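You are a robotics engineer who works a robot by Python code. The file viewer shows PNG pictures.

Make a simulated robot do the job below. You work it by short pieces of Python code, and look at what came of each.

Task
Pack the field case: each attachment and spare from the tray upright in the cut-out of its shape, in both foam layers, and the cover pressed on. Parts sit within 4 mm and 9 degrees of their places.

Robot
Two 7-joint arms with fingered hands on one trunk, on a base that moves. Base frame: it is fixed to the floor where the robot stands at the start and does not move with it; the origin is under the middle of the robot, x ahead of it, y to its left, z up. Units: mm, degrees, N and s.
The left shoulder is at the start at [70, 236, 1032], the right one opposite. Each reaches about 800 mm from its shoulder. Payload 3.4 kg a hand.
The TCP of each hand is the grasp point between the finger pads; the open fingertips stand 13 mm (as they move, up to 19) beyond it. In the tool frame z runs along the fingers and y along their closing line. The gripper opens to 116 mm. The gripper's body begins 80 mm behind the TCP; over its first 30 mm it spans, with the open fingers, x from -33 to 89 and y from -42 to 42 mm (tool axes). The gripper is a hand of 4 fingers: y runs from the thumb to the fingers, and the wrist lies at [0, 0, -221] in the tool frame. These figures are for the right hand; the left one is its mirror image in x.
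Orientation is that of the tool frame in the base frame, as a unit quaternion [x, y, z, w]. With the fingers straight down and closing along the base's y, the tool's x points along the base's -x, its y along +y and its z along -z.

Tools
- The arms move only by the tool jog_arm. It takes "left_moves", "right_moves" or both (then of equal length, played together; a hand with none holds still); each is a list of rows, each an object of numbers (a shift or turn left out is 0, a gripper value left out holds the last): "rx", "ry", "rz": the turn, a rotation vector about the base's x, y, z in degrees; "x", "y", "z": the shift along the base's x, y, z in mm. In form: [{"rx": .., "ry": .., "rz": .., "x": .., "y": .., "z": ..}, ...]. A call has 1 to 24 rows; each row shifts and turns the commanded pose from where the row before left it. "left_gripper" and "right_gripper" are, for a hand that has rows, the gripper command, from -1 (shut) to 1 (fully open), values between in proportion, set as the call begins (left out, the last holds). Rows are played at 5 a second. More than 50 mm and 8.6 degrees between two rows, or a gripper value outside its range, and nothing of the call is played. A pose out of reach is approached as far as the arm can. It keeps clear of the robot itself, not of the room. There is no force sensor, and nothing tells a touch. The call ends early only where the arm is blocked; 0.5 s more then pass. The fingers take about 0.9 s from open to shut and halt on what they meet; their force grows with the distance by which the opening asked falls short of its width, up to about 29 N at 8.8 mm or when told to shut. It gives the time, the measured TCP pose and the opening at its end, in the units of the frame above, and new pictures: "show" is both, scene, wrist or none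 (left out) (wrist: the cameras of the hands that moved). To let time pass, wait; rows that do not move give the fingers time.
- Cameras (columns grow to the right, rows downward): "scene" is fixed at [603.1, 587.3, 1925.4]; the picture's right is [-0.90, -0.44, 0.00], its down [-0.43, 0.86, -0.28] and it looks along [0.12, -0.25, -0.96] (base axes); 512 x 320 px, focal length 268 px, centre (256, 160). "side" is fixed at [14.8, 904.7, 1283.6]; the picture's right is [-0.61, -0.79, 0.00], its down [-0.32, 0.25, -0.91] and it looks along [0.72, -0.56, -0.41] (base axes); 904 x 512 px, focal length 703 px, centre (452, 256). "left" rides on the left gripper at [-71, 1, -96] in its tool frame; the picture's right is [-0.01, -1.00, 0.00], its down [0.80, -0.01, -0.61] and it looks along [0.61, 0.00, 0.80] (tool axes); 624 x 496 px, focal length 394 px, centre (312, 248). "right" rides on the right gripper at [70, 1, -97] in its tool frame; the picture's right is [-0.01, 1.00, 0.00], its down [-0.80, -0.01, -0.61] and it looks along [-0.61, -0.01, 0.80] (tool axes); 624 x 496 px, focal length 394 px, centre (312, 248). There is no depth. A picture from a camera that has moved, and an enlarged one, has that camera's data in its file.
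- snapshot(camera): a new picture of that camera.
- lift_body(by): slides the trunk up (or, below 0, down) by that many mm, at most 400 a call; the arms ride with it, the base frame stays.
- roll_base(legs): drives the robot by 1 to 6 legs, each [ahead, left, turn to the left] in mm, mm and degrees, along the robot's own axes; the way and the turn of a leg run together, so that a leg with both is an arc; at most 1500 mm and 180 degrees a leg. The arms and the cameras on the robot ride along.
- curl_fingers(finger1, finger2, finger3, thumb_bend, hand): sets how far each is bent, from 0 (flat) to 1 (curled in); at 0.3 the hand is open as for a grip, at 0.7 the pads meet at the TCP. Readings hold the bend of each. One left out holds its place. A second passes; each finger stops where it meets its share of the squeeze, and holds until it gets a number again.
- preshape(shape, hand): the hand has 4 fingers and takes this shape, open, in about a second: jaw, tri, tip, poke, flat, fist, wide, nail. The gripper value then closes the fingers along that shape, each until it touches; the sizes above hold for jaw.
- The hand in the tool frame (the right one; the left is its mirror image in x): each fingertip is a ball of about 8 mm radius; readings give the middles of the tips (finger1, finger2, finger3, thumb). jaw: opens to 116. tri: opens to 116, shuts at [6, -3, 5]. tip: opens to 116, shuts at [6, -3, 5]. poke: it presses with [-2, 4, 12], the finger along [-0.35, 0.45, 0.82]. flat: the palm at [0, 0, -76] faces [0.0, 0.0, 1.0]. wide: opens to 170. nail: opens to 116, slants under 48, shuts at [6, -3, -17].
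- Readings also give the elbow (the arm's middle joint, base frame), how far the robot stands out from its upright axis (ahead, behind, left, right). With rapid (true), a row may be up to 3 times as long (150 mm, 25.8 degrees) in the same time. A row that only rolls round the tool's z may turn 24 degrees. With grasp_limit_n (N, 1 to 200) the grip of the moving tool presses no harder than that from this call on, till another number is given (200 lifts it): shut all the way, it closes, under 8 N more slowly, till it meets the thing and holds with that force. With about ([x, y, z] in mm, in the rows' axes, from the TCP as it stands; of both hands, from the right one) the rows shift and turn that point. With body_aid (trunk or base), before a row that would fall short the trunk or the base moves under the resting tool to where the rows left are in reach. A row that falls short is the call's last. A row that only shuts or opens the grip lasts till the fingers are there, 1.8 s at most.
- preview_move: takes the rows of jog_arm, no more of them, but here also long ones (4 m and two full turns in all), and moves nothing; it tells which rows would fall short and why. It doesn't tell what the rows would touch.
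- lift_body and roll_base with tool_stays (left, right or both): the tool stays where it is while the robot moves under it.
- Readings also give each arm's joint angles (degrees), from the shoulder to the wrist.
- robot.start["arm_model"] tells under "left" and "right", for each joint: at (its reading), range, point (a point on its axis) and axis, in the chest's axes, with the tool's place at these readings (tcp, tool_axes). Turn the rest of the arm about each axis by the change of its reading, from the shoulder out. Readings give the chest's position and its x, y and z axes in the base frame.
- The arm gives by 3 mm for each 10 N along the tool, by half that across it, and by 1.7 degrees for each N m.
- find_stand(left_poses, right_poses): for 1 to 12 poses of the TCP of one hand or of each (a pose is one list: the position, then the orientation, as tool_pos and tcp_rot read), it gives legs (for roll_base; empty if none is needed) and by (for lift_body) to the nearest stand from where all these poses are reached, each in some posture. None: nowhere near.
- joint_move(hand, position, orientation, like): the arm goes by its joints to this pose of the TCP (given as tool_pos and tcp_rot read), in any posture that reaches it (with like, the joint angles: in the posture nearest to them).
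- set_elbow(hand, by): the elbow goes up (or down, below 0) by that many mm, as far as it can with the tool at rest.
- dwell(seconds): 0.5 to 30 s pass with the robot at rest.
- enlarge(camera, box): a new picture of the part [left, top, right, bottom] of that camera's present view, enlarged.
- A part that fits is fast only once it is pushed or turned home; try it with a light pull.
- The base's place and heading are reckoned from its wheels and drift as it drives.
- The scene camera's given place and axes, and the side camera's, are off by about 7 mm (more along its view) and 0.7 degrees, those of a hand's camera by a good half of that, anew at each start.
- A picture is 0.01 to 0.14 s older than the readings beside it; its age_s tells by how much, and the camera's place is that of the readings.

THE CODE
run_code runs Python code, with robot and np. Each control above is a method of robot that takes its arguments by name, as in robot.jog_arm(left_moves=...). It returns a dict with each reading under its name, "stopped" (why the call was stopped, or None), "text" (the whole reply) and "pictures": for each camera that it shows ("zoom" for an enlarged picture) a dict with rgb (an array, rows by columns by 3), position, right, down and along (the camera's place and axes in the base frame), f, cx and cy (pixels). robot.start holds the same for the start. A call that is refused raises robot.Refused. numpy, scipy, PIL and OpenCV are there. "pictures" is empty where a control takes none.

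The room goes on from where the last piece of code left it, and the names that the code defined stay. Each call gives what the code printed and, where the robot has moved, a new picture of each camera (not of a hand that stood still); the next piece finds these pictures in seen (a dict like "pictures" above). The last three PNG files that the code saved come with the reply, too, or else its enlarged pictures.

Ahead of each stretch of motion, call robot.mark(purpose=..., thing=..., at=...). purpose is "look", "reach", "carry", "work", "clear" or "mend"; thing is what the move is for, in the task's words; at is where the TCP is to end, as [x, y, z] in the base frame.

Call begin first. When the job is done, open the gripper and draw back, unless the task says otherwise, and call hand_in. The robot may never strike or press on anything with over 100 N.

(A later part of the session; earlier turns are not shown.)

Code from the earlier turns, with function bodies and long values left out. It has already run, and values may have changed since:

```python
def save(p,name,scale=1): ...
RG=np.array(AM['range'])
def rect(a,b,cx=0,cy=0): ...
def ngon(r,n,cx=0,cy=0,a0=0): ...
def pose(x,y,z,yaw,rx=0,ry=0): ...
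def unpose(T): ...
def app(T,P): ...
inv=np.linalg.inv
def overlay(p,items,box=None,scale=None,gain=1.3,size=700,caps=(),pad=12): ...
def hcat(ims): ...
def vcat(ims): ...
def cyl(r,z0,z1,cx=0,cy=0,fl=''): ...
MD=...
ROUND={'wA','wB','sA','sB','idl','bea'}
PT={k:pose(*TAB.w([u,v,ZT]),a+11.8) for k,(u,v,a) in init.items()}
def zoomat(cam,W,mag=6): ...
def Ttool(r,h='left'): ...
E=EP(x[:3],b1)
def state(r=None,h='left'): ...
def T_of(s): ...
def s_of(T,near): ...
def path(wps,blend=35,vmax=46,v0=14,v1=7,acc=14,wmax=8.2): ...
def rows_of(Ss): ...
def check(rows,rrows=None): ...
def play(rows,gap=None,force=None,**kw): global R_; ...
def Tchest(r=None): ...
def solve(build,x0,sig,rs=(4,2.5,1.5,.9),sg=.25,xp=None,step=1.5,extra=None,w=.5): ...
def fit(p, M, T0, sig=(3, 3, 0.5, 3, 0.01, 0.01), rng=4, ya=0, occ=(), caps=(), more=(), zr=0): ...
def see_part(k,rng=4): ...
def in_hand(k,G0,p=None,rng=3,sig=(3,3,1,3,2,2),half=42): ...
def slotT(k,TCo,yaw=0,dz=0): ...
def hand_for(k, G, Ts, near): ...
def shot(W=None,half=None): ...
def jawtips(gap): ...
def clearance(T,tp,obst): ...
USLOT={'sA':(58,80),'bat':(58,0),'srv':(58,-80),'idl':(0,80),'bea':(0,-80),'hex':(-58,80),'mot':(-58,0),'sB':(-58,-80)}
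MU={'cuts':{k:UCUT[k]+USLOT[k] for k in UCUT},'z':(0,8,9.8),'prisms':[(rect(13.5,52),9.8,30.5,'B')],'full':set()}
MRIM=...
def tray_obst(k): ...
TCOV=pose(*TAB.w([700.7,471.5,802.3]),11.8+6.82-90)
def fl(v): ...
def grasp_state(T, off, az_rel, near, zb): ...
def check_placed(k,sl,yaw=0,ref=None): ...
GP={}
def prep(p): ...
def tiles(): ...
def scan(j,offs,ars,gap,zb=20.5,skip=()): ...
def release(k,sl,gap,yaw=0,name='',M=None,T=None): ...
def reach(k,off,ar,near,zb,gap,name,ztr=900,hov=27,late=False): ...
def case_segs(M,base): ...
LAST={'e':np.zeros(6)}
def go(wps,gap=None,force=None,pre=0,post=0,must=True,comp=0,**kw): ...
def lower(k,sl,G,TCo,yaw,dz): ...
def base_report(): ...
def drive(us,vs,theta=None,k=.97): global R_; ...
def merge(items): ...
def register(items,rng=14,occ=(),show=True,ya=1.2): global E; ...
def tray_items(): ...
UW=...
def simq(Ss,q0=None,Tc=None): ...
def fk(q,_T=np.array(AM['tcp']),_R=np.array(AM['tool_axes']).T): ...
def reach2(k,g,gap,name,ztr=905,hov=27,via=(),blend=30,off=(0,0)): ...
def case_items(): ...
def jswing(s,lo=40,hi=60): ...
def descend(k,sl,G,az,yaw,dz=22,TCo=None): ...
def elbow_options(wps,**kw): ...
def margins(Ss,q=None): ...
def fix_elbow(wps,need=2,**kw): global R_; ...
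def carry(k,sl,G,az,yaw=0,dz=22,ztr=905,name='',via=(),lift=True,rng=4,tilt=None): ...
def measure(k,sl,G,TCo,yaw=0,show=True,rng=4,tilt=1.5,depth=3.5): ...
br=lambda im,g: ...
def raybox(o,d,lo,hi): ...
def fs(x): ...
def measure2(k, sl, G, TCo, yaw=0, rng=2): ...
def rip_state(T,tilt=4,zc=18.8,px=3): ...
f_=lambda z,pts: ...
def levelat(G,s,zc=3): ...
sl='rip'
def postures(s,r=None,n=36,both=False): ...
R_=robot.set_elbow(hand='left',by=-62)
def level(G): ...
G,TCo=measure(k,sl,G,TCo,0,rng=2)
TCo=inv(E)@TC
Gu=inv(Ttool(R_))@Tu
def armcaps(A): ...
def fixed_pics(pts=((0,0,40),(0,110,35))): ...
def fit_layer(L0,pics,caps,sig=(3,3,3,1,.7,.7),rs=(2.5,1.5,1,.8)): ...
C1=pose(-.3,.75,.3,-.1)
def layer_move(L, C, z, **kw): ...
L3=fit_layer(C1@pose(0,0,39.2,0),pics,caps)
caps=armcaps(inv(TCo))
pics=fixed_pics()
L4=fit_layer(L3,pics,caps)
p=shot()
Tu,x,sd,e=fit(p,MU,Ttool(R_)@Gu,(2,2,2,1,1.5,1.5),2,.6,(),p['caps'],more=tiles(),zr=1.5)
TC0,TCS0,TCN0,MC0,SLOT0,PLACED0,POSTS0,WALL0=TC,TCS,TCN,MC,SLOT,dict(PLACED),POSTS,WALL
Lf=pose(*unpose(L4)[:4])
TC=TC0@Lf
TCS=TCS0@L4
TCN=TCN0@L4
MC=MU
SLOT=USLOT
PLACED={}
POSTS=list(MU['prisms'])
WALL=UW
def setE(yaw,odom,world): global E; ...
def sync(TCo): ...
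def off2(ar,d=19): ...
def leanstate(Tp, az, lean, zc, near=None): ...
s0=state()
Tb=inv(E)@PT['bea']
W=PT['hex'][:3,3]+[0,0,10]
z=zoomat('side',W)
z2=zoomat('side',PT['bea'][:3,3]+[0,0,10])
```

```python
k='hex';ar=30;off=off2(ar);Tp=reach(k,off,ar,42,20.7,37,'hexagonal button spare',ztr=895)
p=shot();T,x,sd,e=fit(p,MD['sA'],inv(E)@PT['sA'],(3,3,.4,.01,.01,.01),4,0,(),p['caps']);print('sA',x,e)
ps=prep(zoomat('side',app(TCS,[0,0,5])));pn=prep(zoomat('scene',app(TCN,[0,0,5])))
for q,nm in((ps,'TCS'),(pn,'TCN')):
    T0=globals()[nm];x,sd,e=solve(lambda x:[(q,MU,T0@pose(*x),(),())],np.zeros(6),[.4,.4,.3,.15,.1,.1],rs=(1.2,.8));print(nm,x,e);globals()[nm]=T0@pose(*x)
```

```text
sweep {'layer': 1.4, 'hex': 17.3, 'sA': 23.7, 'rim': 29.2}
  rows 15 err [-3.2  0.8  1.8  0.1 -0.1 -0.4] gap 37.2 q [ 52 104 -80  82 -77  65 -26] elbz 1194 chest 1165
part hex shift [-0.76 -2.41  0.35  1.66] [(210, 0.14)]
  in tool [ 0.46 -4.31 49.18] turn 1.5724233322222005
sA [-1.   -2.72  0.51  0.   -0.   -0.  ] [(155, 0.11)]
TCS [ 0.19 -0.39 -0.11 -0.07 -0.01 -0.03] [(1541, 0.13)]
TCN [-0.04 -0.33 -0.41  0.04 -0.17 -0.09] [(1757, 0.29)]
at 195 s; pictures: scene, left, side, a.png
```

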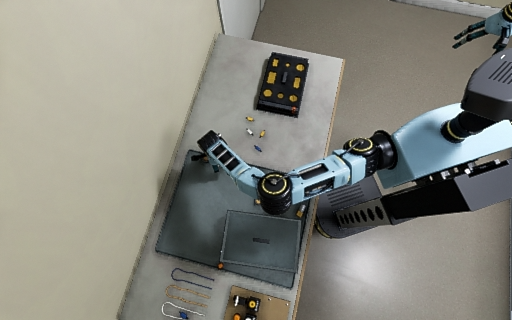

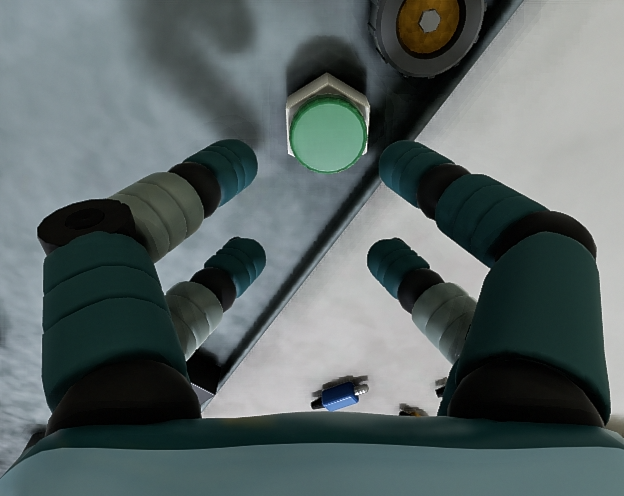

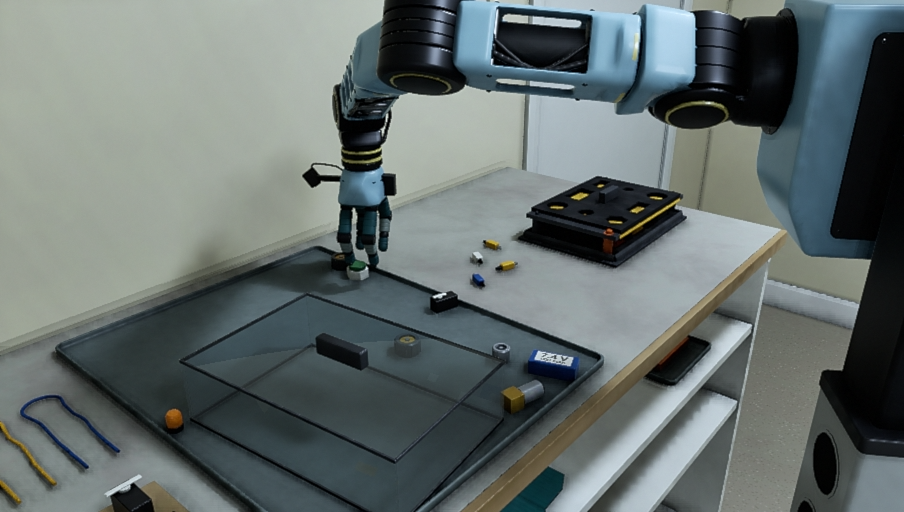

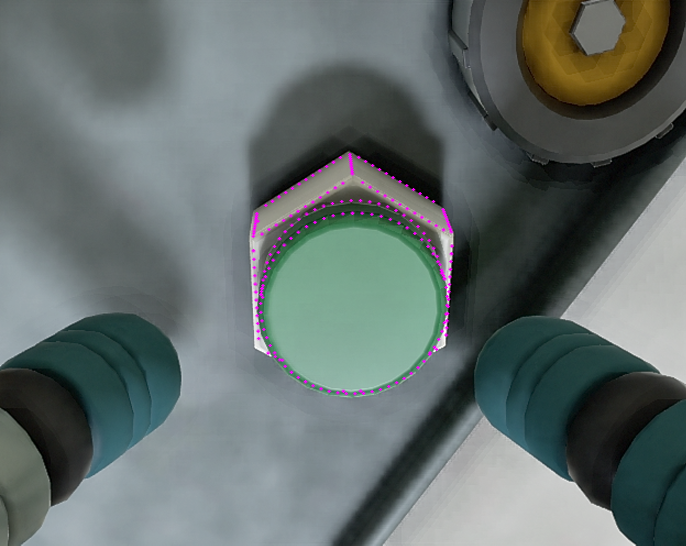

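```python
def grip(k,Tp,g,gap,force=12,exp=None,lev=True):
    g=g.copy();g[:3]+=T_of(g)[:3,:3]@[.6,0,0];s0=state();m=g.copy();m[2]+=(s0[2]-g[2])*.62
    go([m,g],blend=4,v0=7,acc=4,v1=4,vmax=10,wmax=5,comp=.4)
    r=play([{'z':0}],gap=gap,force=force);print('  grip gap',r['left_finger_gap'],r['left_fingertips'])
    G,p=in_hand(k,inv(Ttool(R_))@Tp,sig=(3,3,.7,3,.5,.5));GP['p']=p;GP['T']=Ttool(R_)@G
    im=overlay(p,[(MD[k],GP['T'],())],caps=p['caps'],box=[0,0,624,496],scale=1,gain=1.4);save(im,'g.png')
    if exp and not exp[0]<=r['left_finger_gap']<=exp[1]: GP['G']=G;raise RuntimeError('unexpected gap')
    return level(G) if lev else G
MD['hex']={'prisms':[(ngon(17.3,6,a0=30),0,14.3,''),cyl(14.1,14.3,20.5)],'h':21}
Tp,p=see_part('hex',2);g=grasp_state(Tp,off,ar,42,20.5)
G=grip(k,Tp,g,19,12,(25,31))
sl='hex';G,TCo=carry(k,sl,G,44,0,22,915,'hexagonal button spare')
```

```text
part hex shift [-1.07 -2.36  0.13  1.02] [(215, 0.11)]
  rows 5 err [ 2.8  2.4 -1.5 -0.2  0.2  0.6] gap 37.2 q [ 51 100 -82  78 -76  62 -26] elbz 1182 chest 1165
  grip gap 23.8 [[-19.3, 20.0, 3.5], [19.2, 3.0, -2.3], [19.0, -14.2, 3.3], [-17.6, -19.9, 4.3]]
in hand hex shift [ 1.4  -0.31  1.57  0.14  0.41 -0.39] sd [0.13 0.14 0.31 0.45 0.35 0.35] [(162, 0.09)] origin in tool [-19.54   0.12  18.47]
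Traceback (most recent call last):
  File "code120", line 11, in <module>
    G=grip(k,Tp,g,19,12,(25,31))
  File "code120", line 7, in grip
    if exp and not exp[0]<=r['left_finger_gap']<=exp[1]: GP['G']=G;raise RuntimeError('unexpected gap')
                                                                   ^^^^^^^^^^^^^^^^^^^^^^^^^^^^^^^^^^^^
RuntimeError: unexpected gap
at 198 s; pictures: scene, left, side, a.png, g.png
```

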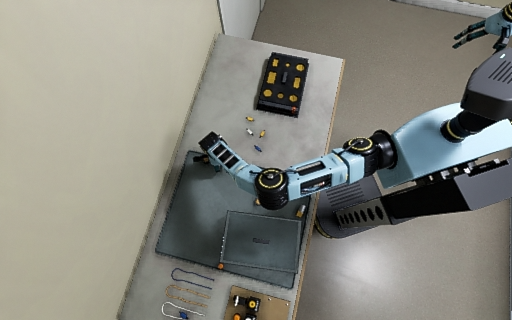

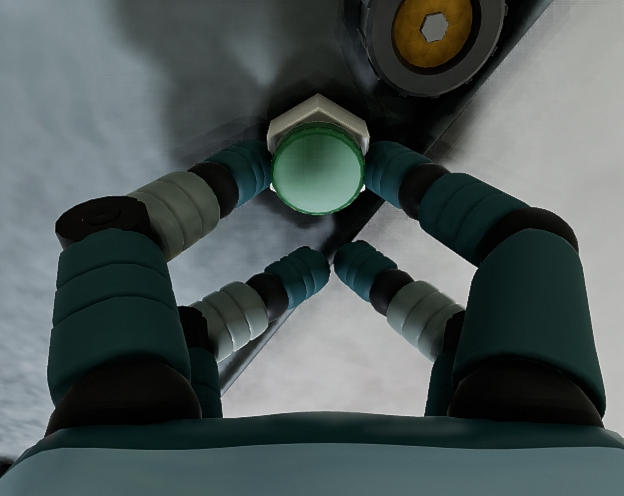

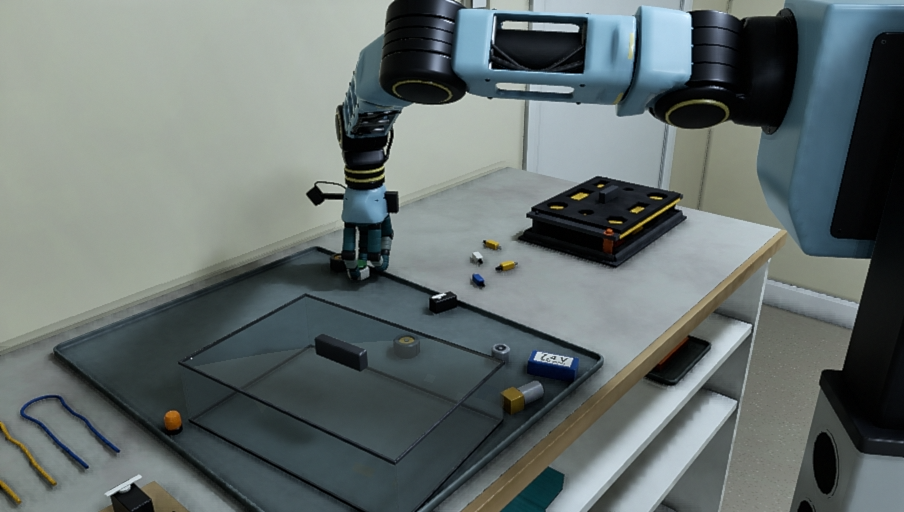

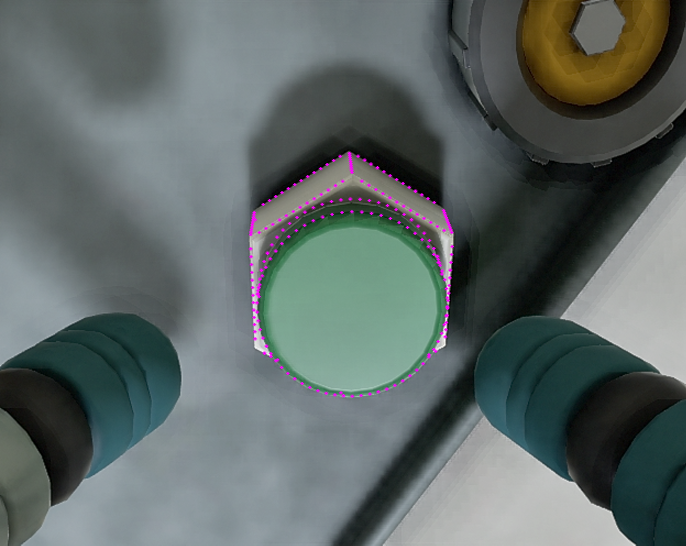

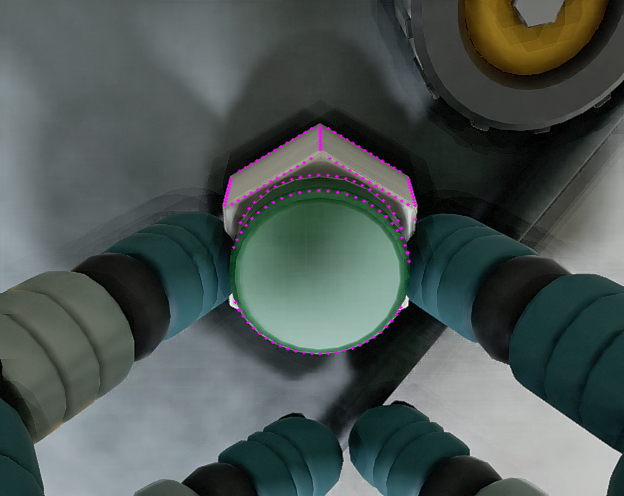

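```python
G=level(GP['G']);sl='hex';G,TCo=carry(k,sl,G,44,0,22,915,'hexagonal button spare')
print(R_['left_finger_gap'],R_['left_fingertips'])
def refit_tray(rng=4,upd=True):
    ims=[]
    for j in list(PT):
        W=PT[j][:3,3]+[0,0,10];ps=prep(zoomat('side',W));pn=prep(zoomat('scene',W));oc=[(MD[i],PT[i]) for i in PT if i!=j]
        T,x,sd,e=fit(pn,MD[j],PT[j],(3,3,.05,.01 if j in ROUND else 2,.01,.01),rng,0,oc,(),more=[ps]);print(j,'shift TAB',(pose(0,0,0,-11.8)[:2,:2]@x[:2]).round(1),round(x[3],1),e)
        ims.append(vcat([overlay(q,[(MD[j],T,oc)],size=200,pad=pd,gain=1.6) for q,pd in((ps,30),(pn,14))]))
        if upd:PT[j]=T
    save(hcat(ims),'b.png')
PTold=dict(PT);refit_tray()
```

```text
sweep {'rim': 2.7, 'layer': 12.2, 'sA': 15.1, 'case': 19.2}
  elbow: margins now [107.  40.  65.  30.  59.  17. 126.] best [  -3. -137.   65.] [ 40.  65. 100.  31.  42.  -0. 134.]
  after [-52.  10. -69.  30.  43.   1. 133.] [ 219.  137. -216.  106. -121.  110.   39.]
Traceback (most recent call last):
  File "code121", line 1, in <module>
    G=level(GP['G']);sl='hex';G,TCo=carry(k,sl,G,44,0,22,915,'hexagonal button spare')
                                    ~~~~~^^^^^^^^^^^^^^^^^^^^^^^^^^^^^^^^^^^^^^^^^^^^^
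AssertionError
at 200 s; pictures: scene, side
```

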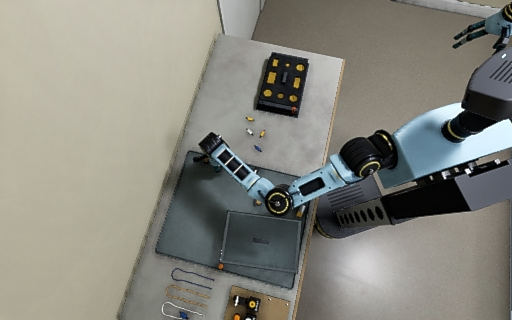

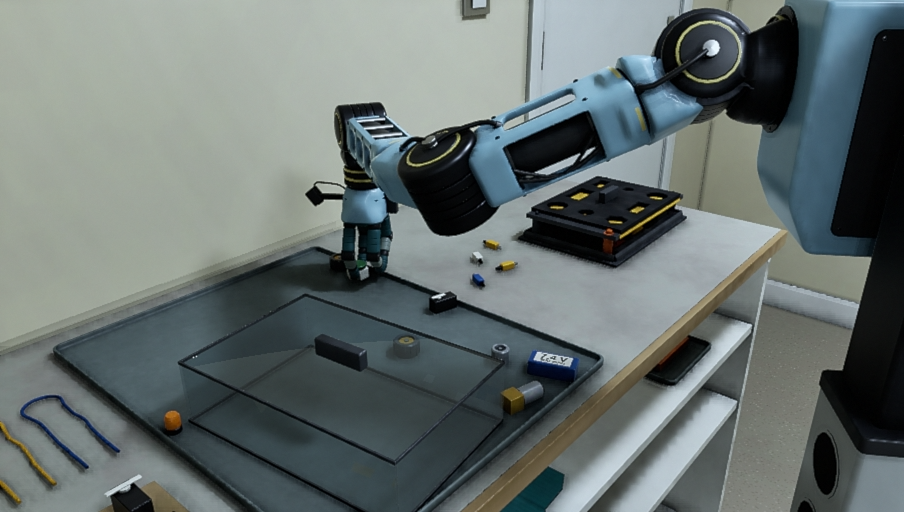

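```python
print(np.round(R_['left_joint angles']),R_['left_elbow'],state(),R_['left_fingertips'])
TCo=inv(E)@TC;h=hand_for(k,G,slotT(sl,TCo,0,22),44);s0=state();wps=[[*s0[:2],915,*s0[3:]],[*h[:2],max(915,h[2]+35),*h[3:]],h];Ss=path([s0]+wps,blend=40)
print(simq(Ss).round())
print(robot.preview_move(left_moves=rows_of(Ss))['text'][:600])
Tc=Tchest()
for ph,q,el,m in postures(s0,both=True,n=72):
    if -40<=ph<=130 and q[2]<0:
        Q=simq(Ss,q);mg=np.minimum(Q-RG[:,0],RG[:,1]-Q).min(0);print('  ',ph,'by',round(app(Tc,el)[2]-R_['left_elbow'][2]),q.round(),Q[-1].round(),'margins',mg.min().round())
```

```text
[ 153.  120. -142.   78. -117.   92.  -29.] [591.9, 463.7, 1050.3] [887.8  388.6  822.1   42.31  -0.12   0.32] [[-19.3, 20.0, 3.5], [19.1, 6.3, -1.3], [19.1, -7.0, -0.2], [-17.6, -19.9, 4.3]]
[[ 153.  120. -142.   78. -117.   92.  -29.]
 [ 153.  119. -140.   79. -117.   94.  -29.]
 [ 152.  118. -136.   81. -116.   98.  -28.]
 [ 151.  117. -131.   85. -115.  104.  -26.]
 [ 152.  117. -133.   93. -114.  107.  -18.]
 [ 154.  117. -137.  100. -112.  107.  -10.]
 [ 157.  115. -144.  106. -110.  106.   -1.]
 [ 161.  111. -152.  110. -106.  104.    8.]
 [ 170.  104. -166.  113. -101.   98.   18.]
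 [ 195.  105. -192.  114. -102.   99.   25.]
 [ 207.  116. -200.  114. -108.  107.   30.]
 [ 215.  125. -207.  112. -113.  111.   35.]
 [ 220.  132. -212.  109. -116.  114.   38.]
 [ 222.  137. -215.  107. -119.  114.   39.]
 [ 220.  137. -216.  106. -120.  111.   39.]
 [ 219.  137. -216.  106. -121.  110.   39.]]
every row is in reach
left fingertips at the last pose, as now bent (base frame): [[708.0, 17.0, 885.0], [689.0, -19.0, 890.0], [697.0, -29.0, 889.0], [734.0, -14.0, 885.0]]
   45.0 by -47 [ 169.  131. -139.   77. -136.  102.  -37.] [ 209.  155. -196.  106. -144.  124.   24.] margins -49.0
   50.0 by -37 [ 166.  128. -140.   77. -131.  100.  -35.] [ 210.  150. -201.  106. -137.  121.   28.] margins -54.0
   55.0 by -27 [ 163.  126. -141.   77. -127.   97.  -33.] [ 213.  145. -205.  106. -132.  117.   32.] margins -58.0
   60.0 by -15 [ 159.  123. -142.   77. -123.   95.  -31.] [ 215.  141. -210.  106. -127.  114.   35.] margins -63.0
   65.0 by -4 [ 155.  121. -143.   77. -119.   92.  -30.] [ 218.  138. -215.  106. -122.  111.   37.] margins -68.0
   70.0 by 9 [ 151.  118. -143.   77. -115.   90.  -29.] [ 125.   42. -146.  106.  -69.   56.   43.] margins -20.0
   75.0 by 21 [ 147.  115. -143.   77. -111.   87.  -27.] [ 123.   44. -142.  106.  -72.   58.   44.] margins -10.0
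   80.0 by 34 [ 142.  113. -142.   77. -107.   84.  -26.] [ 120.   47. -138.  106.  -75.   61.   45.] margins -2.0
   85.0 by 47 [ 136.  110. -141.   77. -103.   81.  -26.] [ 117.   49. -134.  106.  -78.   64.   46.] margins 6.0
   90.0 by 61 [ 130.  108. -138.   77.  -99.   78.  -25.] [ 114.   51. -130.  106.  -80.   66.   46.] margins 9.0
   95.0 by 74 [ 122.  105. -134.   77.  -95.   75.  -25.] [ 110.   53. -124.  106.  -83.   69.   47.] margins 13.0
   100.0 by 87 [ 112.  103. -128.   77.  -91.   72.  -25.] [ 104.   55. -117.  106.  -86.   73.   47.] margins 19.0
   105.0 by 100 [  99.  101. -120.   77.  -87.   69.  -25.] [  96.   56. -107.  106.  -90.   77.   47.] margins 27.0
   110.0 by 113 [  82.  100. -107.   77.  -83.   66.  -25.] [ 85.  58. -94. 106. -95.  83.  47.] margins 28.0
   115.0 by 125 [ 63.  99. -92.  77. -78.  64. -26.] [  70.   57.  -76.  106. -101.   90.   46.] margins 22.0
   120.0 by 137 [ 43. 100. -76.  77. -74.  61. -26.] [  56.   53.  -58.  106. -108.   98.   44.] margins 14.0
   125.0 by 148 [ 26. 101. -63.  77. -69.  58. -27.] [  44.   47.  -43.  106. -116.  106.   40.] margins 6.0
   130.0 by 158 [ 12. 103. -53.  77. -65.  55. -29.] [-52. 141.  30. 106. -66.  53.  41.] margins 6.0
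at 200 s; pictures: scene, side
```

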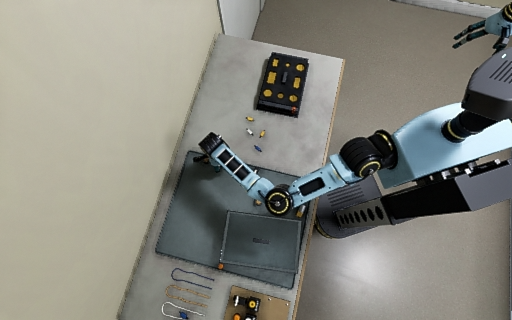

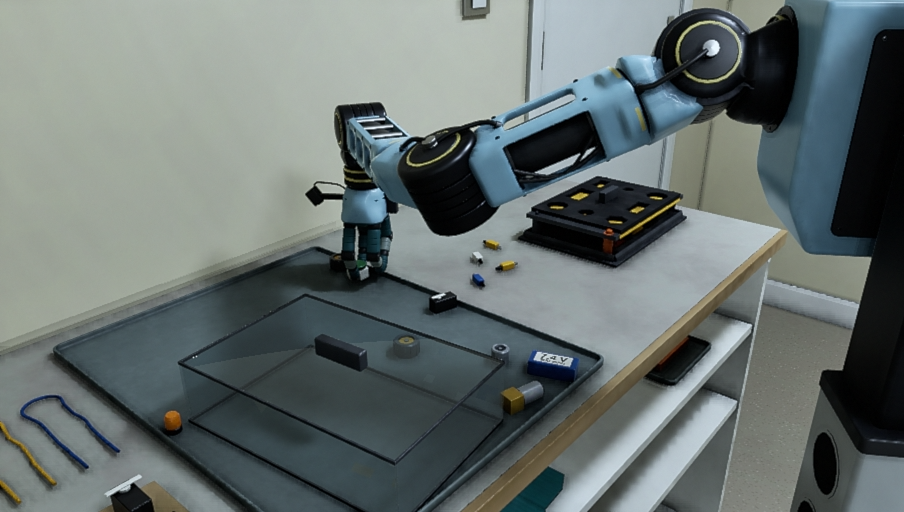

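```python
def fix_elbow(wps,need=2,**kw):
    mg,Q=margins(path([state()]+list(wps),**kw));print('  margins',mg.round(),'end',Q[-1].round())
    assert mg.min()>need and Q[-1,1]<88,'posture'
robot.mark(purpose='mend',thing='elbow posture',at=fl(state()));R_=robot.set_elbow(hand='left',by=118.);state();print(np.round(R_['left_joint angles']),R_['left_fingertips'])
G,TCo=carry(k,sl,G,44,0,22,915,'hexagonal button spare')
print(R_['left_finger_gap'],R_['left_fingertips'])
def refit_tray(rng=4,upd=True):
    ims=[]
    for j in list(PT):
        W=PT[j][:3,3]+[0,0,10];ps=prep(zoomat('side',W));pn=prep(zoomat('scene',W));oc=[(MD[i],PT[i]) for i in PT if i!=j]
        T,x,sd,e=fit(pn,MD[j],PT[j],(3,3,.05,.01 if j in ROUND else 2,.01,.01),rng,0,oc,(),more=[ps]);print(j,'shift TAB',(pose(0,0,0,-11.8)[:2,:2]@x[:2]).round(1),round(x[3],1),e)
        ims.append(vcat([overlay(q,[(MD[j],T,oc)],size=200,pad=pd,gain=1.6) for q,pd in((ps,30),(pn,14))]))
        if upd:PT[j]=T
    save(hcat(ims),'b.png')
PTold=dict(PT);refit_tray()
```

```text
[  86.  101. -110.   78.  -84.   67.  -25.] [[-19.3, 20.0, 3.5], [19.1, 6.3, -1.3], [19.1, -7.0, -0.2], [-17.6, -19.9, 4.3]]
  sweep {'rim': 1.5, 'layer': 12.2, 'sA': 15.8, 'case': 19.2}
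  margins [ 79.  41.  37.  30.  70.  29. 124.] end [ 87.  57. -97. 106. -94.  82.  48.]
  rows 15 err [ 2.  -0.4 -0.6  0.4 -0.1 -0. ] gap 23.2 q [ 82  58 -91 106 -96  84  48] elbz 1149 chest 1170
in hand hex shift [ 0.64  0.49  0.41  0.02  0.73 -1.23] sd [0.14 0.15 0.35 0.48 0.47 0.45] [(162, 0.08)] origin in tool [-20.18   0.1   18.06]
case shift [ 1.05  0.66 -0.36  0.31  0.15 -0.11] [(257, 0.13), (109, 0.16), (32, 0.09), (58, 0.06)]
part in slot: hand cam [ 1.46 -0.82 22.12  0.08  0.22 -1.23] with side [ 1.8  -0.6  23.77  0.64  0.18 -1.34] [(176, 0.14), (154, 0.09)]
23.2 [[-19.3, 20.0, 3.5], [19.1, 6.3, -1.3], [19.1, -7.0, -0.2], [-17.6, -19.9, 4.3]]
sA shift TAB [-0.2  2.9] -0.0 [(261, 0.37), (249, 0.08)]
sB shift TAB [-0.6  2.2] -0.0 [(257, 0.33), (143, 0.13)]
idl shift TAB [-0.3  1.9] -0.0 [(157, 0.17), (177, 0.11)]
srv shift TAB [-0.1  2.4] -0.2 [(160, 0.19), (150, 0.16)]
bat shift TAB [-0.4  1.6] 0.3 [(331, 0.24), (302, 0.18)]
mot shift TAB [-1.1  1.9] -1.0 [(178, 0.18), (157, 0.14)]
bea shift TAB [-0.9  3.5] -0.0 [(63, 0.44), (27, 0.26)]
at 206 s; pictures: scene, left, side, a.png, b.png
```

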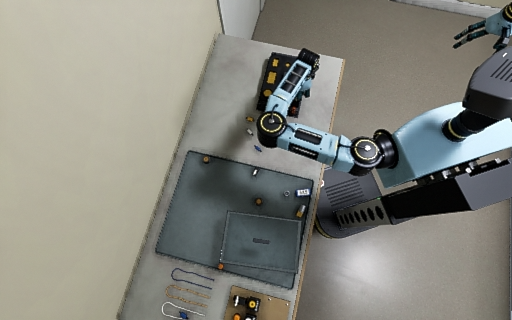

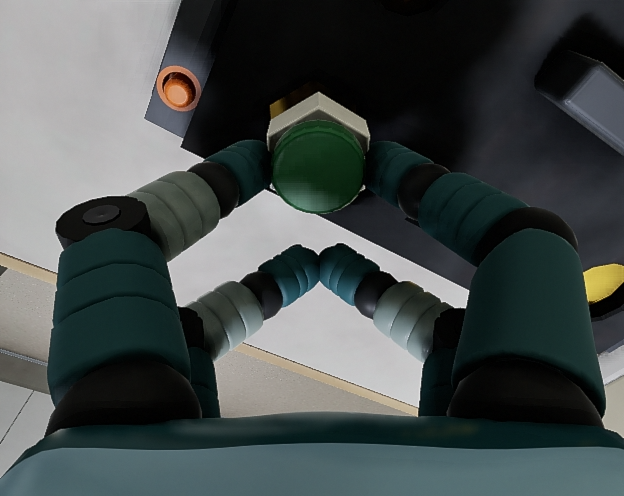

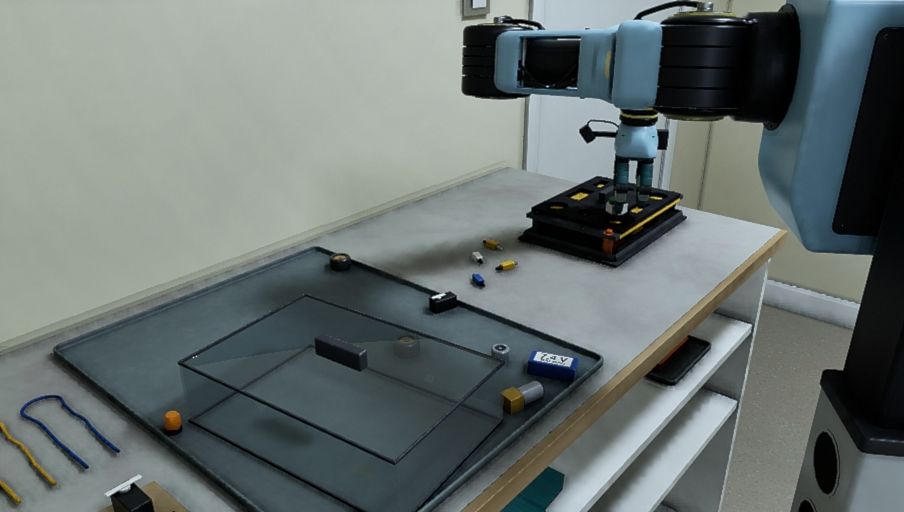

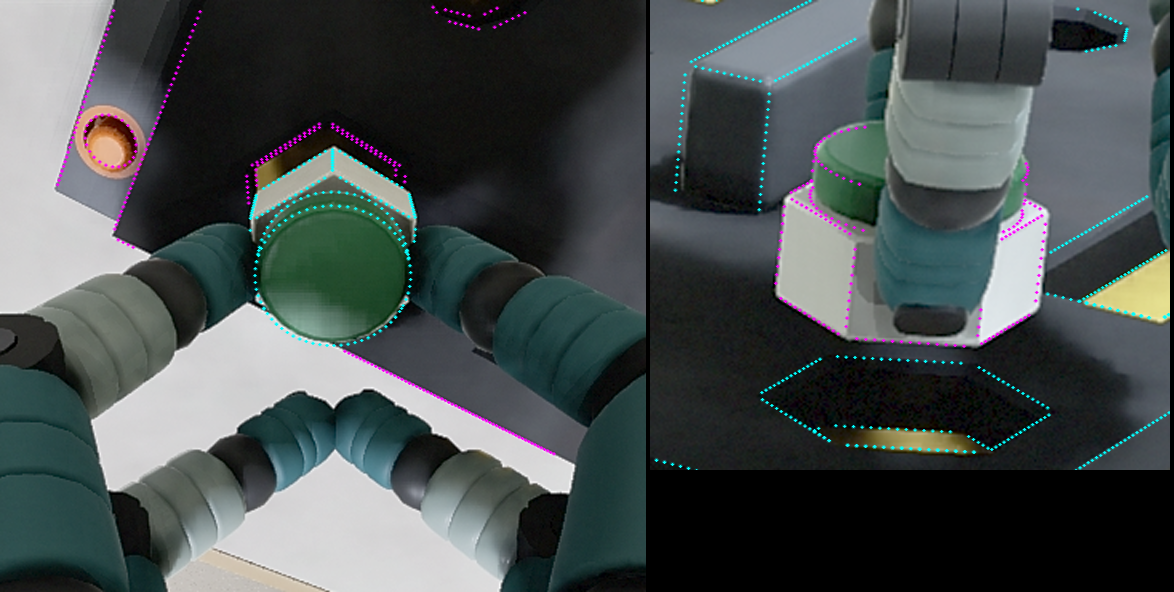

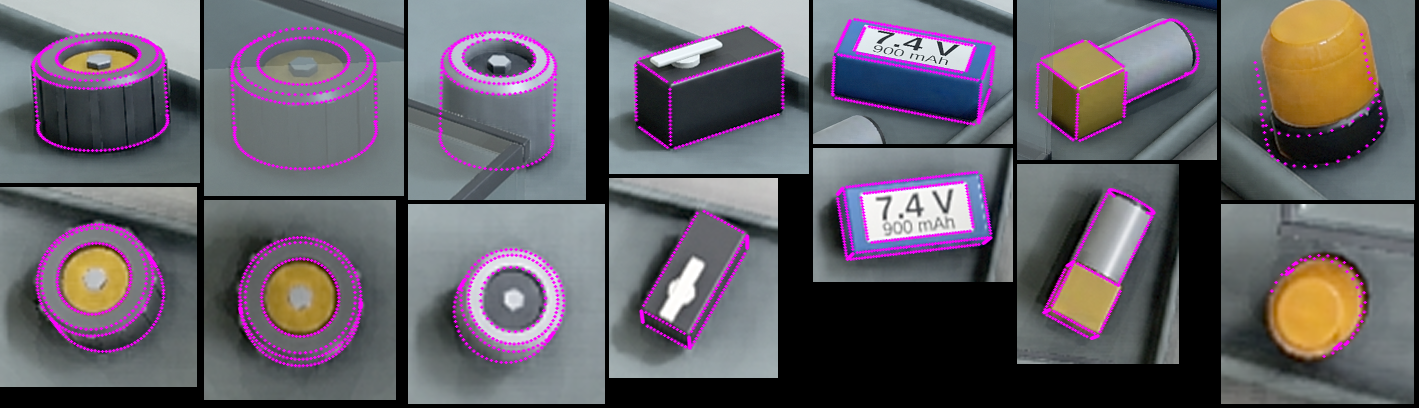

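```python
DT=pose(*(pose(0,0,0,11.8)[:2,:2]@[-.5,2.4]),0,0);TCOV=DT@TCOV
MRIM={'prisms':[(P+[-.5,2.4],a,b,f) for P,a,b,f in MRIM['prisms']]}
def put(k,sl,G,TCo,yaw,dz,tol=1.9):
    lower(k,sl,G,TCo,yaw,dz);G,TCo=measure(k,sl,G,TCo,yaw,rng=3);r=unpose(inv(slotT(sl,TCo,yaw))@Ttool(R_)@G);print('  TCP over the slot floor',app(inv(TCo),state()[:3])[2].round(1))
    ok=np.abs(r[:2]).max()<tol and r[2]<min(dz+2.6,7.5) and np.abs(r[4:]).max()<4 and (k in ROUND or abs(r[3])<4)
    if not ok: GP['G']=G;GP['TCo']=TCo;raise RuntimeError('not seated')
    return G,TCo
G,TCo=put(k,sl,G,TCo,0,5.2)
```

```text
rows 5 err [-2.7 -0.4  1.6  0.1 -0.1  0. ] gap 23.3 q [ 80  58 -92 106 -98  82  48] elbz 1139 chest 1170
in hand hex shift [-0.2  -0.25 -1.17 -0.46 -0.2   0.21] sd [0.14 0.15 0.33 0.48 0.46 0.45] [(168, 0.08)] origin in tool [-20.26   0.06  17.59]
case shift [-0.73 -0.85  0.66 -0.4   0.41  0.18] [(180, 0.08), (89, 0.08), (9, 0.21), (54, 0.03)]
part in slot: hand cam [-1.1   0.54  4.94  0.08 -0.28 -1.28] with side [-0.63  0.96  6.52 -0.56 -0.18 -1.18] [(180, 0.18), (101, 0.13)]
  TCP over the slot floor 22.6
at 207 s; pictures: scene, left, side, a.png
```

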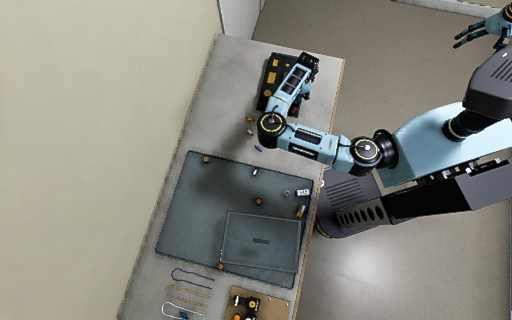

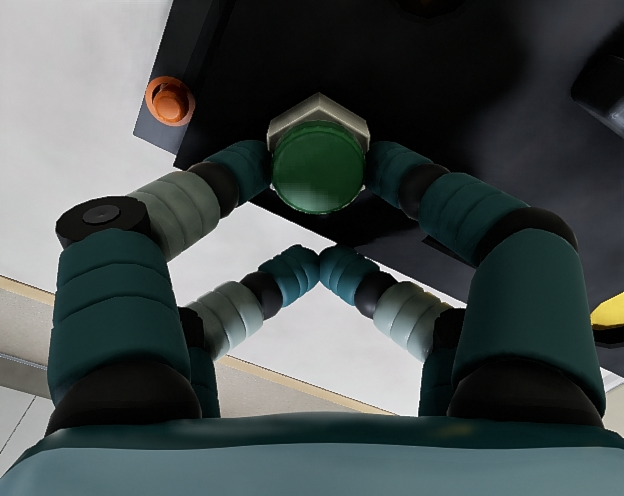

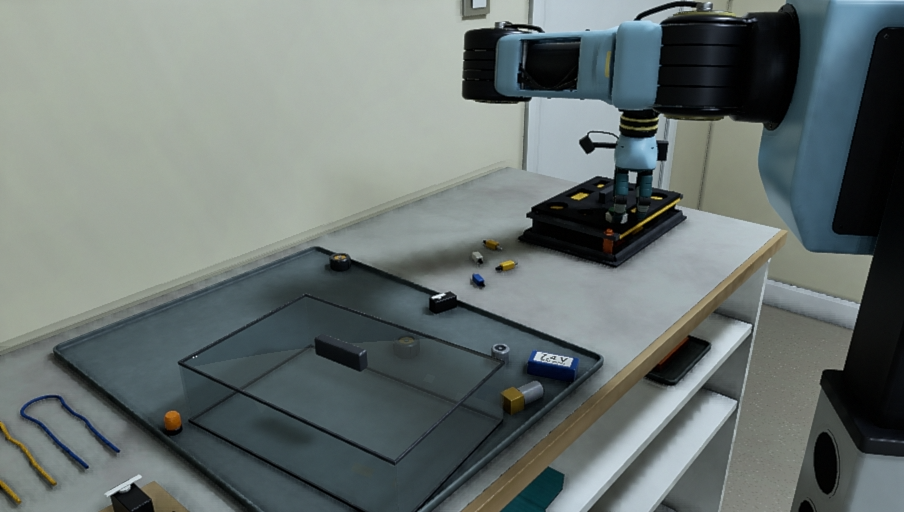

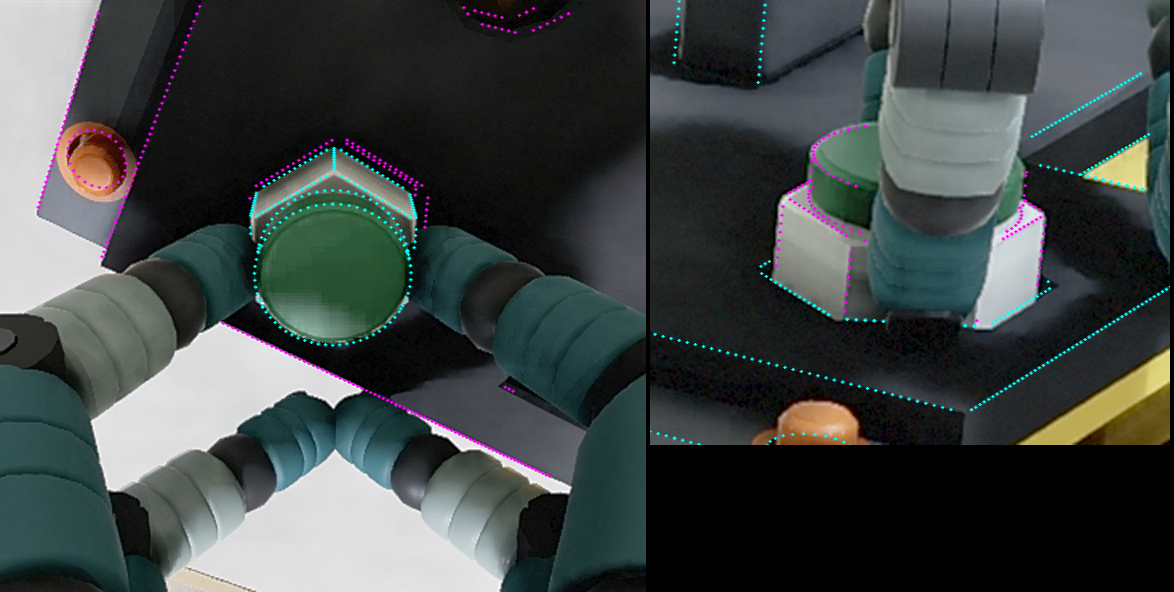

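```python
sync(TCo);release(k,sl,33,0,name='hexagonal button spare');case_segs(MC,WALL)
k='sA';ar=50+11.8-unpose(PT[k])[3];off=(0,0)
Tp=reach(k,off,ar,60,20,27,'small wheel',ztr=895)
save(check_placed('hex','hex'),'b.png')
```

```text
sweep {'in_hex': -2.0, 'layer': -0.7, 'sA': 17.7, 'rim': 28.3}
  err [ 1.83  1.28 -2.23  0.18  0.04  0.16] 26.8
part sA shift [ 0.23 -0.64  0.34 -0.  ] [(253, 0.1)]
  in tool [ 2.42  0.35 44.43] turn -0.18219977280415378
placed hex [ 0.16  0.18  0.67  0.22 -0.85 -1.42] [(146, 0.21), (159, 0.39)]
at 213 s; pictures: scene, left, side, a.png, b.png
```

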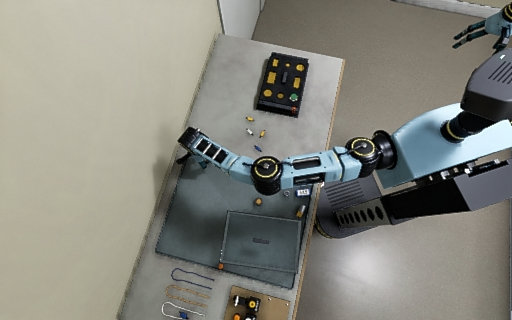

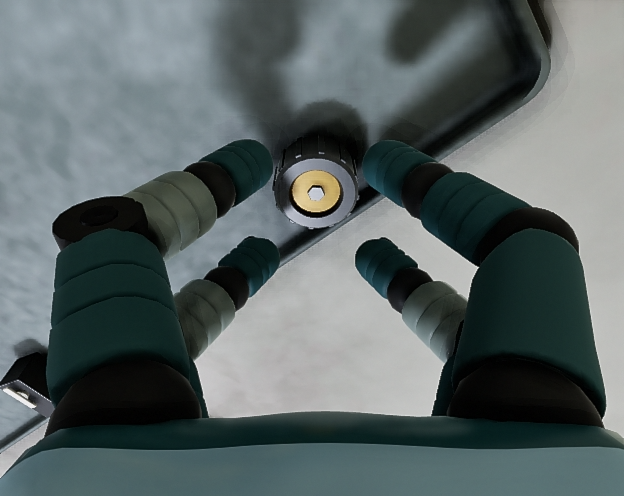

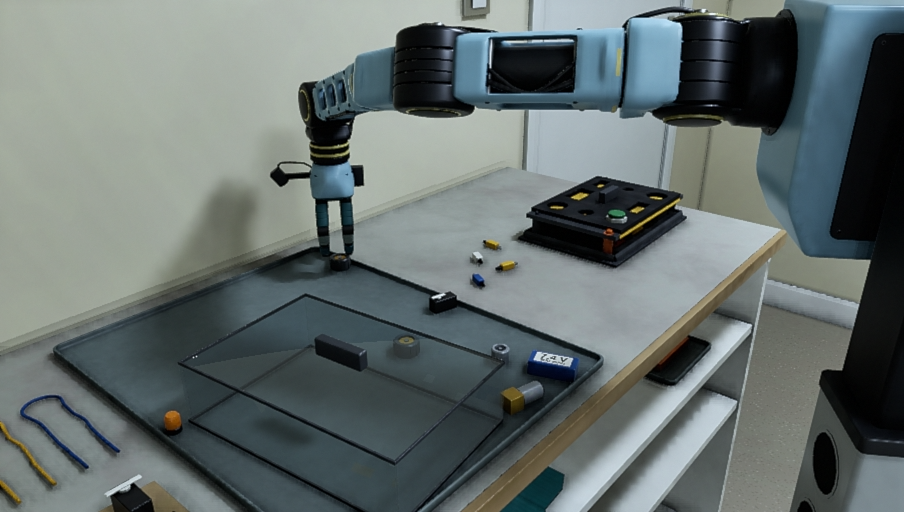

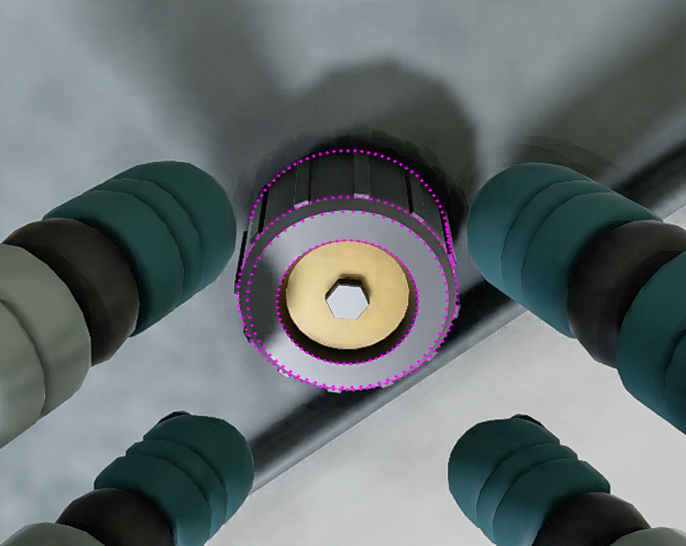

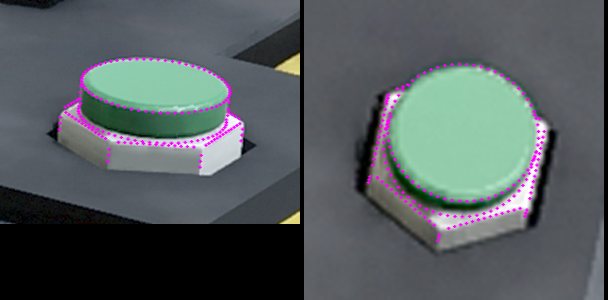

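```python
p=shot(Tp[:3,3]+[0,0,12],42);print(fit(p,MD[k],Tp,(3,3,3,.01,.01,.01),2,0,(),p['caps'],zr=2)[1:3])
g=grasp_state(Tp,off,ar,60,20+.35*LAST['e'][2]);LAST['e']=np.array([1.83,1.28,-2.23,0,0,0]);g=grasp_state(Tp,off,ar,60,19.4)
G=grip(k,Tp,g,3,12,(9,19))
sl='sA';G,TCo=carry(k,sl,G,62,0,22,915,'small wheel');print(R_['left_finger_gap'],R_['left_fingertips'])
```

```text
(array([ 0.11,  0.2 ,  0.37,  0.  , -0.  ,  0.  ]), array([0.09, 0.16, 0.31, 0.01, 0.01, 0.01]))
  rows 4 err [ 0.3 -1.9  1.8  0.1  0.2 -0.1] gap 26.8 q [ 65  87 -91  52 -75  69 -20] elbz 1146 chest 1166
  grip gap 12.6 [[-19.3, 10.2, 3.3], [18.8, 7.4, 3.9], [19.3, -17.9, 4.5], [-20.1, -12.3, 3.5]]
in hand sA shift [ 0.57  2.15  0.04  0.   -0.08 -0.02] sd [0.24 0.38 0.53 0.01 0.48 0.47] [(54, 0.23)] origin in tool [-3.67  4.09 20.09]
  sweep {'rim': 2.4, 'layer': 12.2, 'case': 19.2, 'in_hex': 70.7}
  margins [ 91.  53.  56.  50.  67.  24. 129.] end [ 77.  59. -80.  83. -97.  87.  43.]
  rows 15 err [-1.9  2.3  2.3 -0.4 -0.  -0.2] gap 12.6 q [ 79  60 -84  84 -95  86  43] elbz 1138 chest 1165
in hand sA shift [ 0.24 -0.43 -0.26 -0.   -0.06 -0.59] sd [0.5  0.66 0.76 0.01 1.12 1.25] [(51, 0.24)] origin in tool [-3.45  3.66 20.35]
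case shift [ 0.04  0.26  0.29 -0.03 -0.25 -0.21] [(574, 0.23), (212, 0.24), (56, 0.16), (221, 0.18)]
part in slot: hand cam [-1.15  1.8  23.77 -0.32  0.05 -0.55] with side [ 0.39  4.   26.91 -0.34  1.51 -1.08] [(65, 0.24), (95, 0.27)]
12.6 [[-19.3, 10.2, 3.3], [18.8, 7.4, 3.9], [18.6, -13.9, 2.1], [-20.1, -12.3, 3.5]]
at 220 s; pictures: scene, left, side, g.png, a.png
```

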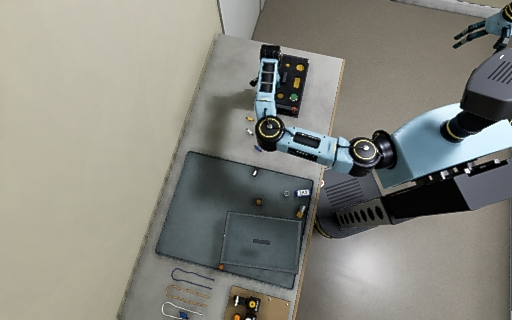

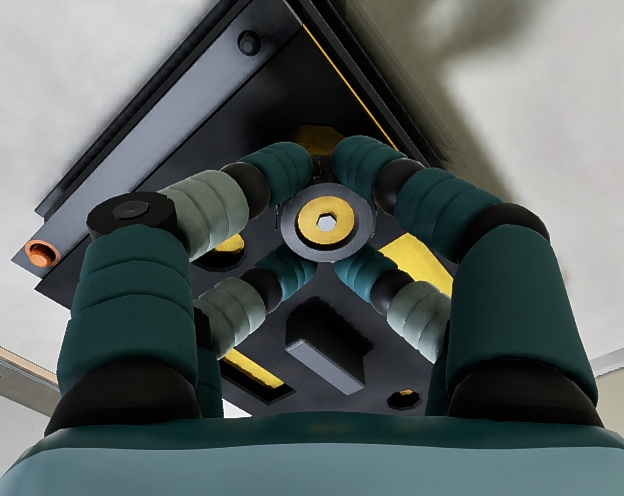

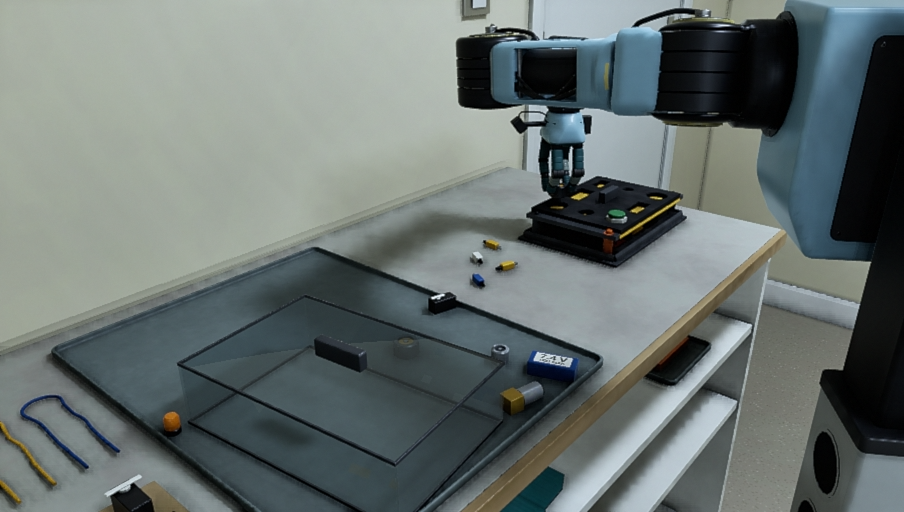

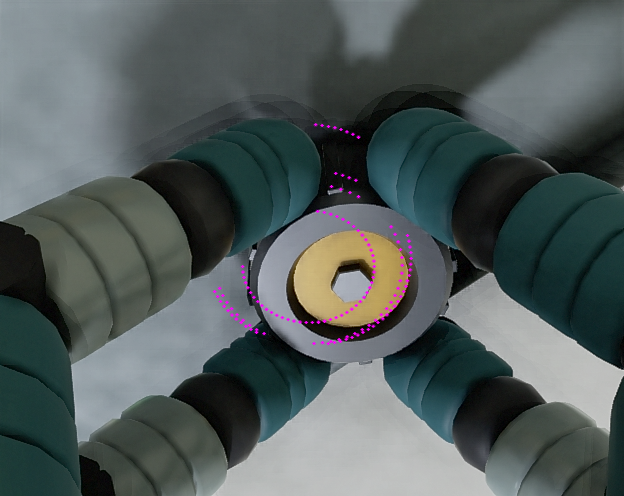

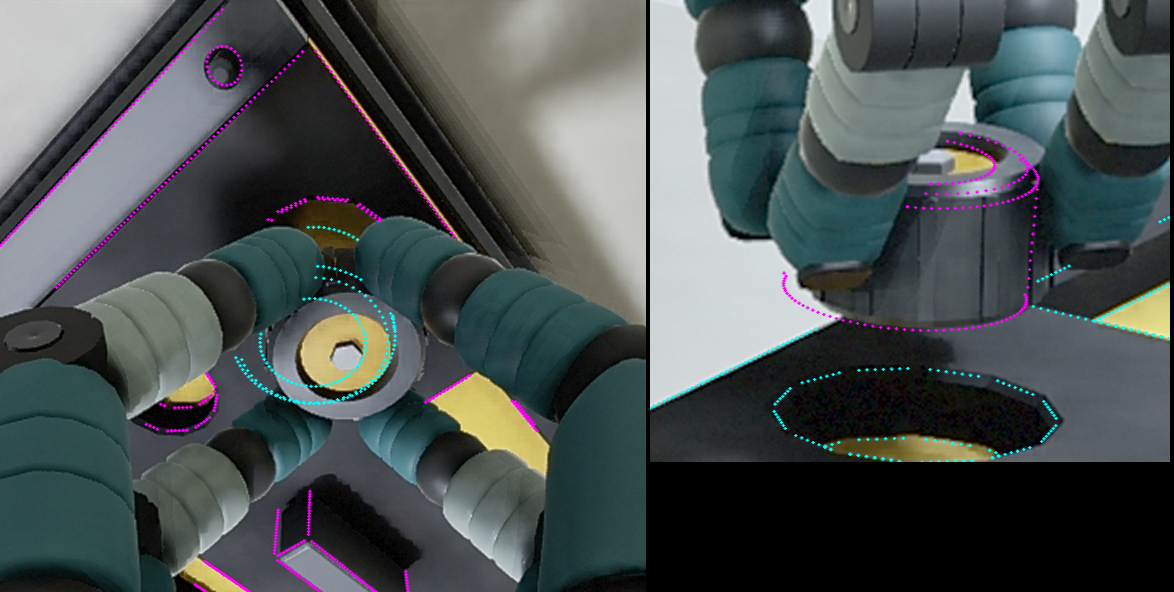

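```python
G=G.copy();G=level(G);G[:3,3]=[0,-2.3,18]
G,p=in_hand(k,G,rng=3,sig=(3,3,2,3,1,1));G,TCo=measure(k,sl,G,TCo,0,rng=2);print(G[:3,3]);refit_tray()
```

```text
in hand sA shift [ 0.74  0.89  0.36 -0.   -0.88  1.43] sd [0.25 0.35 0.38 0.01 0.55 0.67] [(158, 0.08)] origin in tool [-1.13 -2.53 17.64]
in hand sA shift [-0.32 -0.01  0.01 -0.   -0.06  1.07] sd [0.26 0.34 0.35 0.01 0.57 0.74] [(160, 0.09)] origin in tool [-0.97 -2.25 17.63]
case shift [ 0.04 -0.09  0.32 -0.07  0.4   0.07] [(577, 0.24), (214, 0.12), (58, 0.14), (227, 0.27)]
part in slot: hand cam [ 1.75 -3.64 26.15 -0.27 -0.61  2.66] with side [ 1.41 -4.02 25.63 -0.28 -0.8   2.97] [(181, 0.1), (114, 0.08)]
[-0.46 -2.24 18.16]
sB shift TAB [-0.5  1.5] 0.0 [(259, 0.29), (142, 0.11)]
idl shift TAB [-0.4  1.2] -0.0 [(157, 0.16), (176, 0.11)]
srv shift TAB [-0.3  1.6] 0.3 [(162, 0.17), (144, 0.17)]
bat shift TAB [-0.3  1.1] 0.2 [(332, 0.26), (296, 0.19)]
mot shift TAB [-0.6  0.9] 0.1 [(166, 0.2), (155, 0.16)]
bea shift TAB [-1.4  1.6] -0.0 [(63, 0.49), (28, 0.21)]
at 220 s; pictures: a.png, b.png
```

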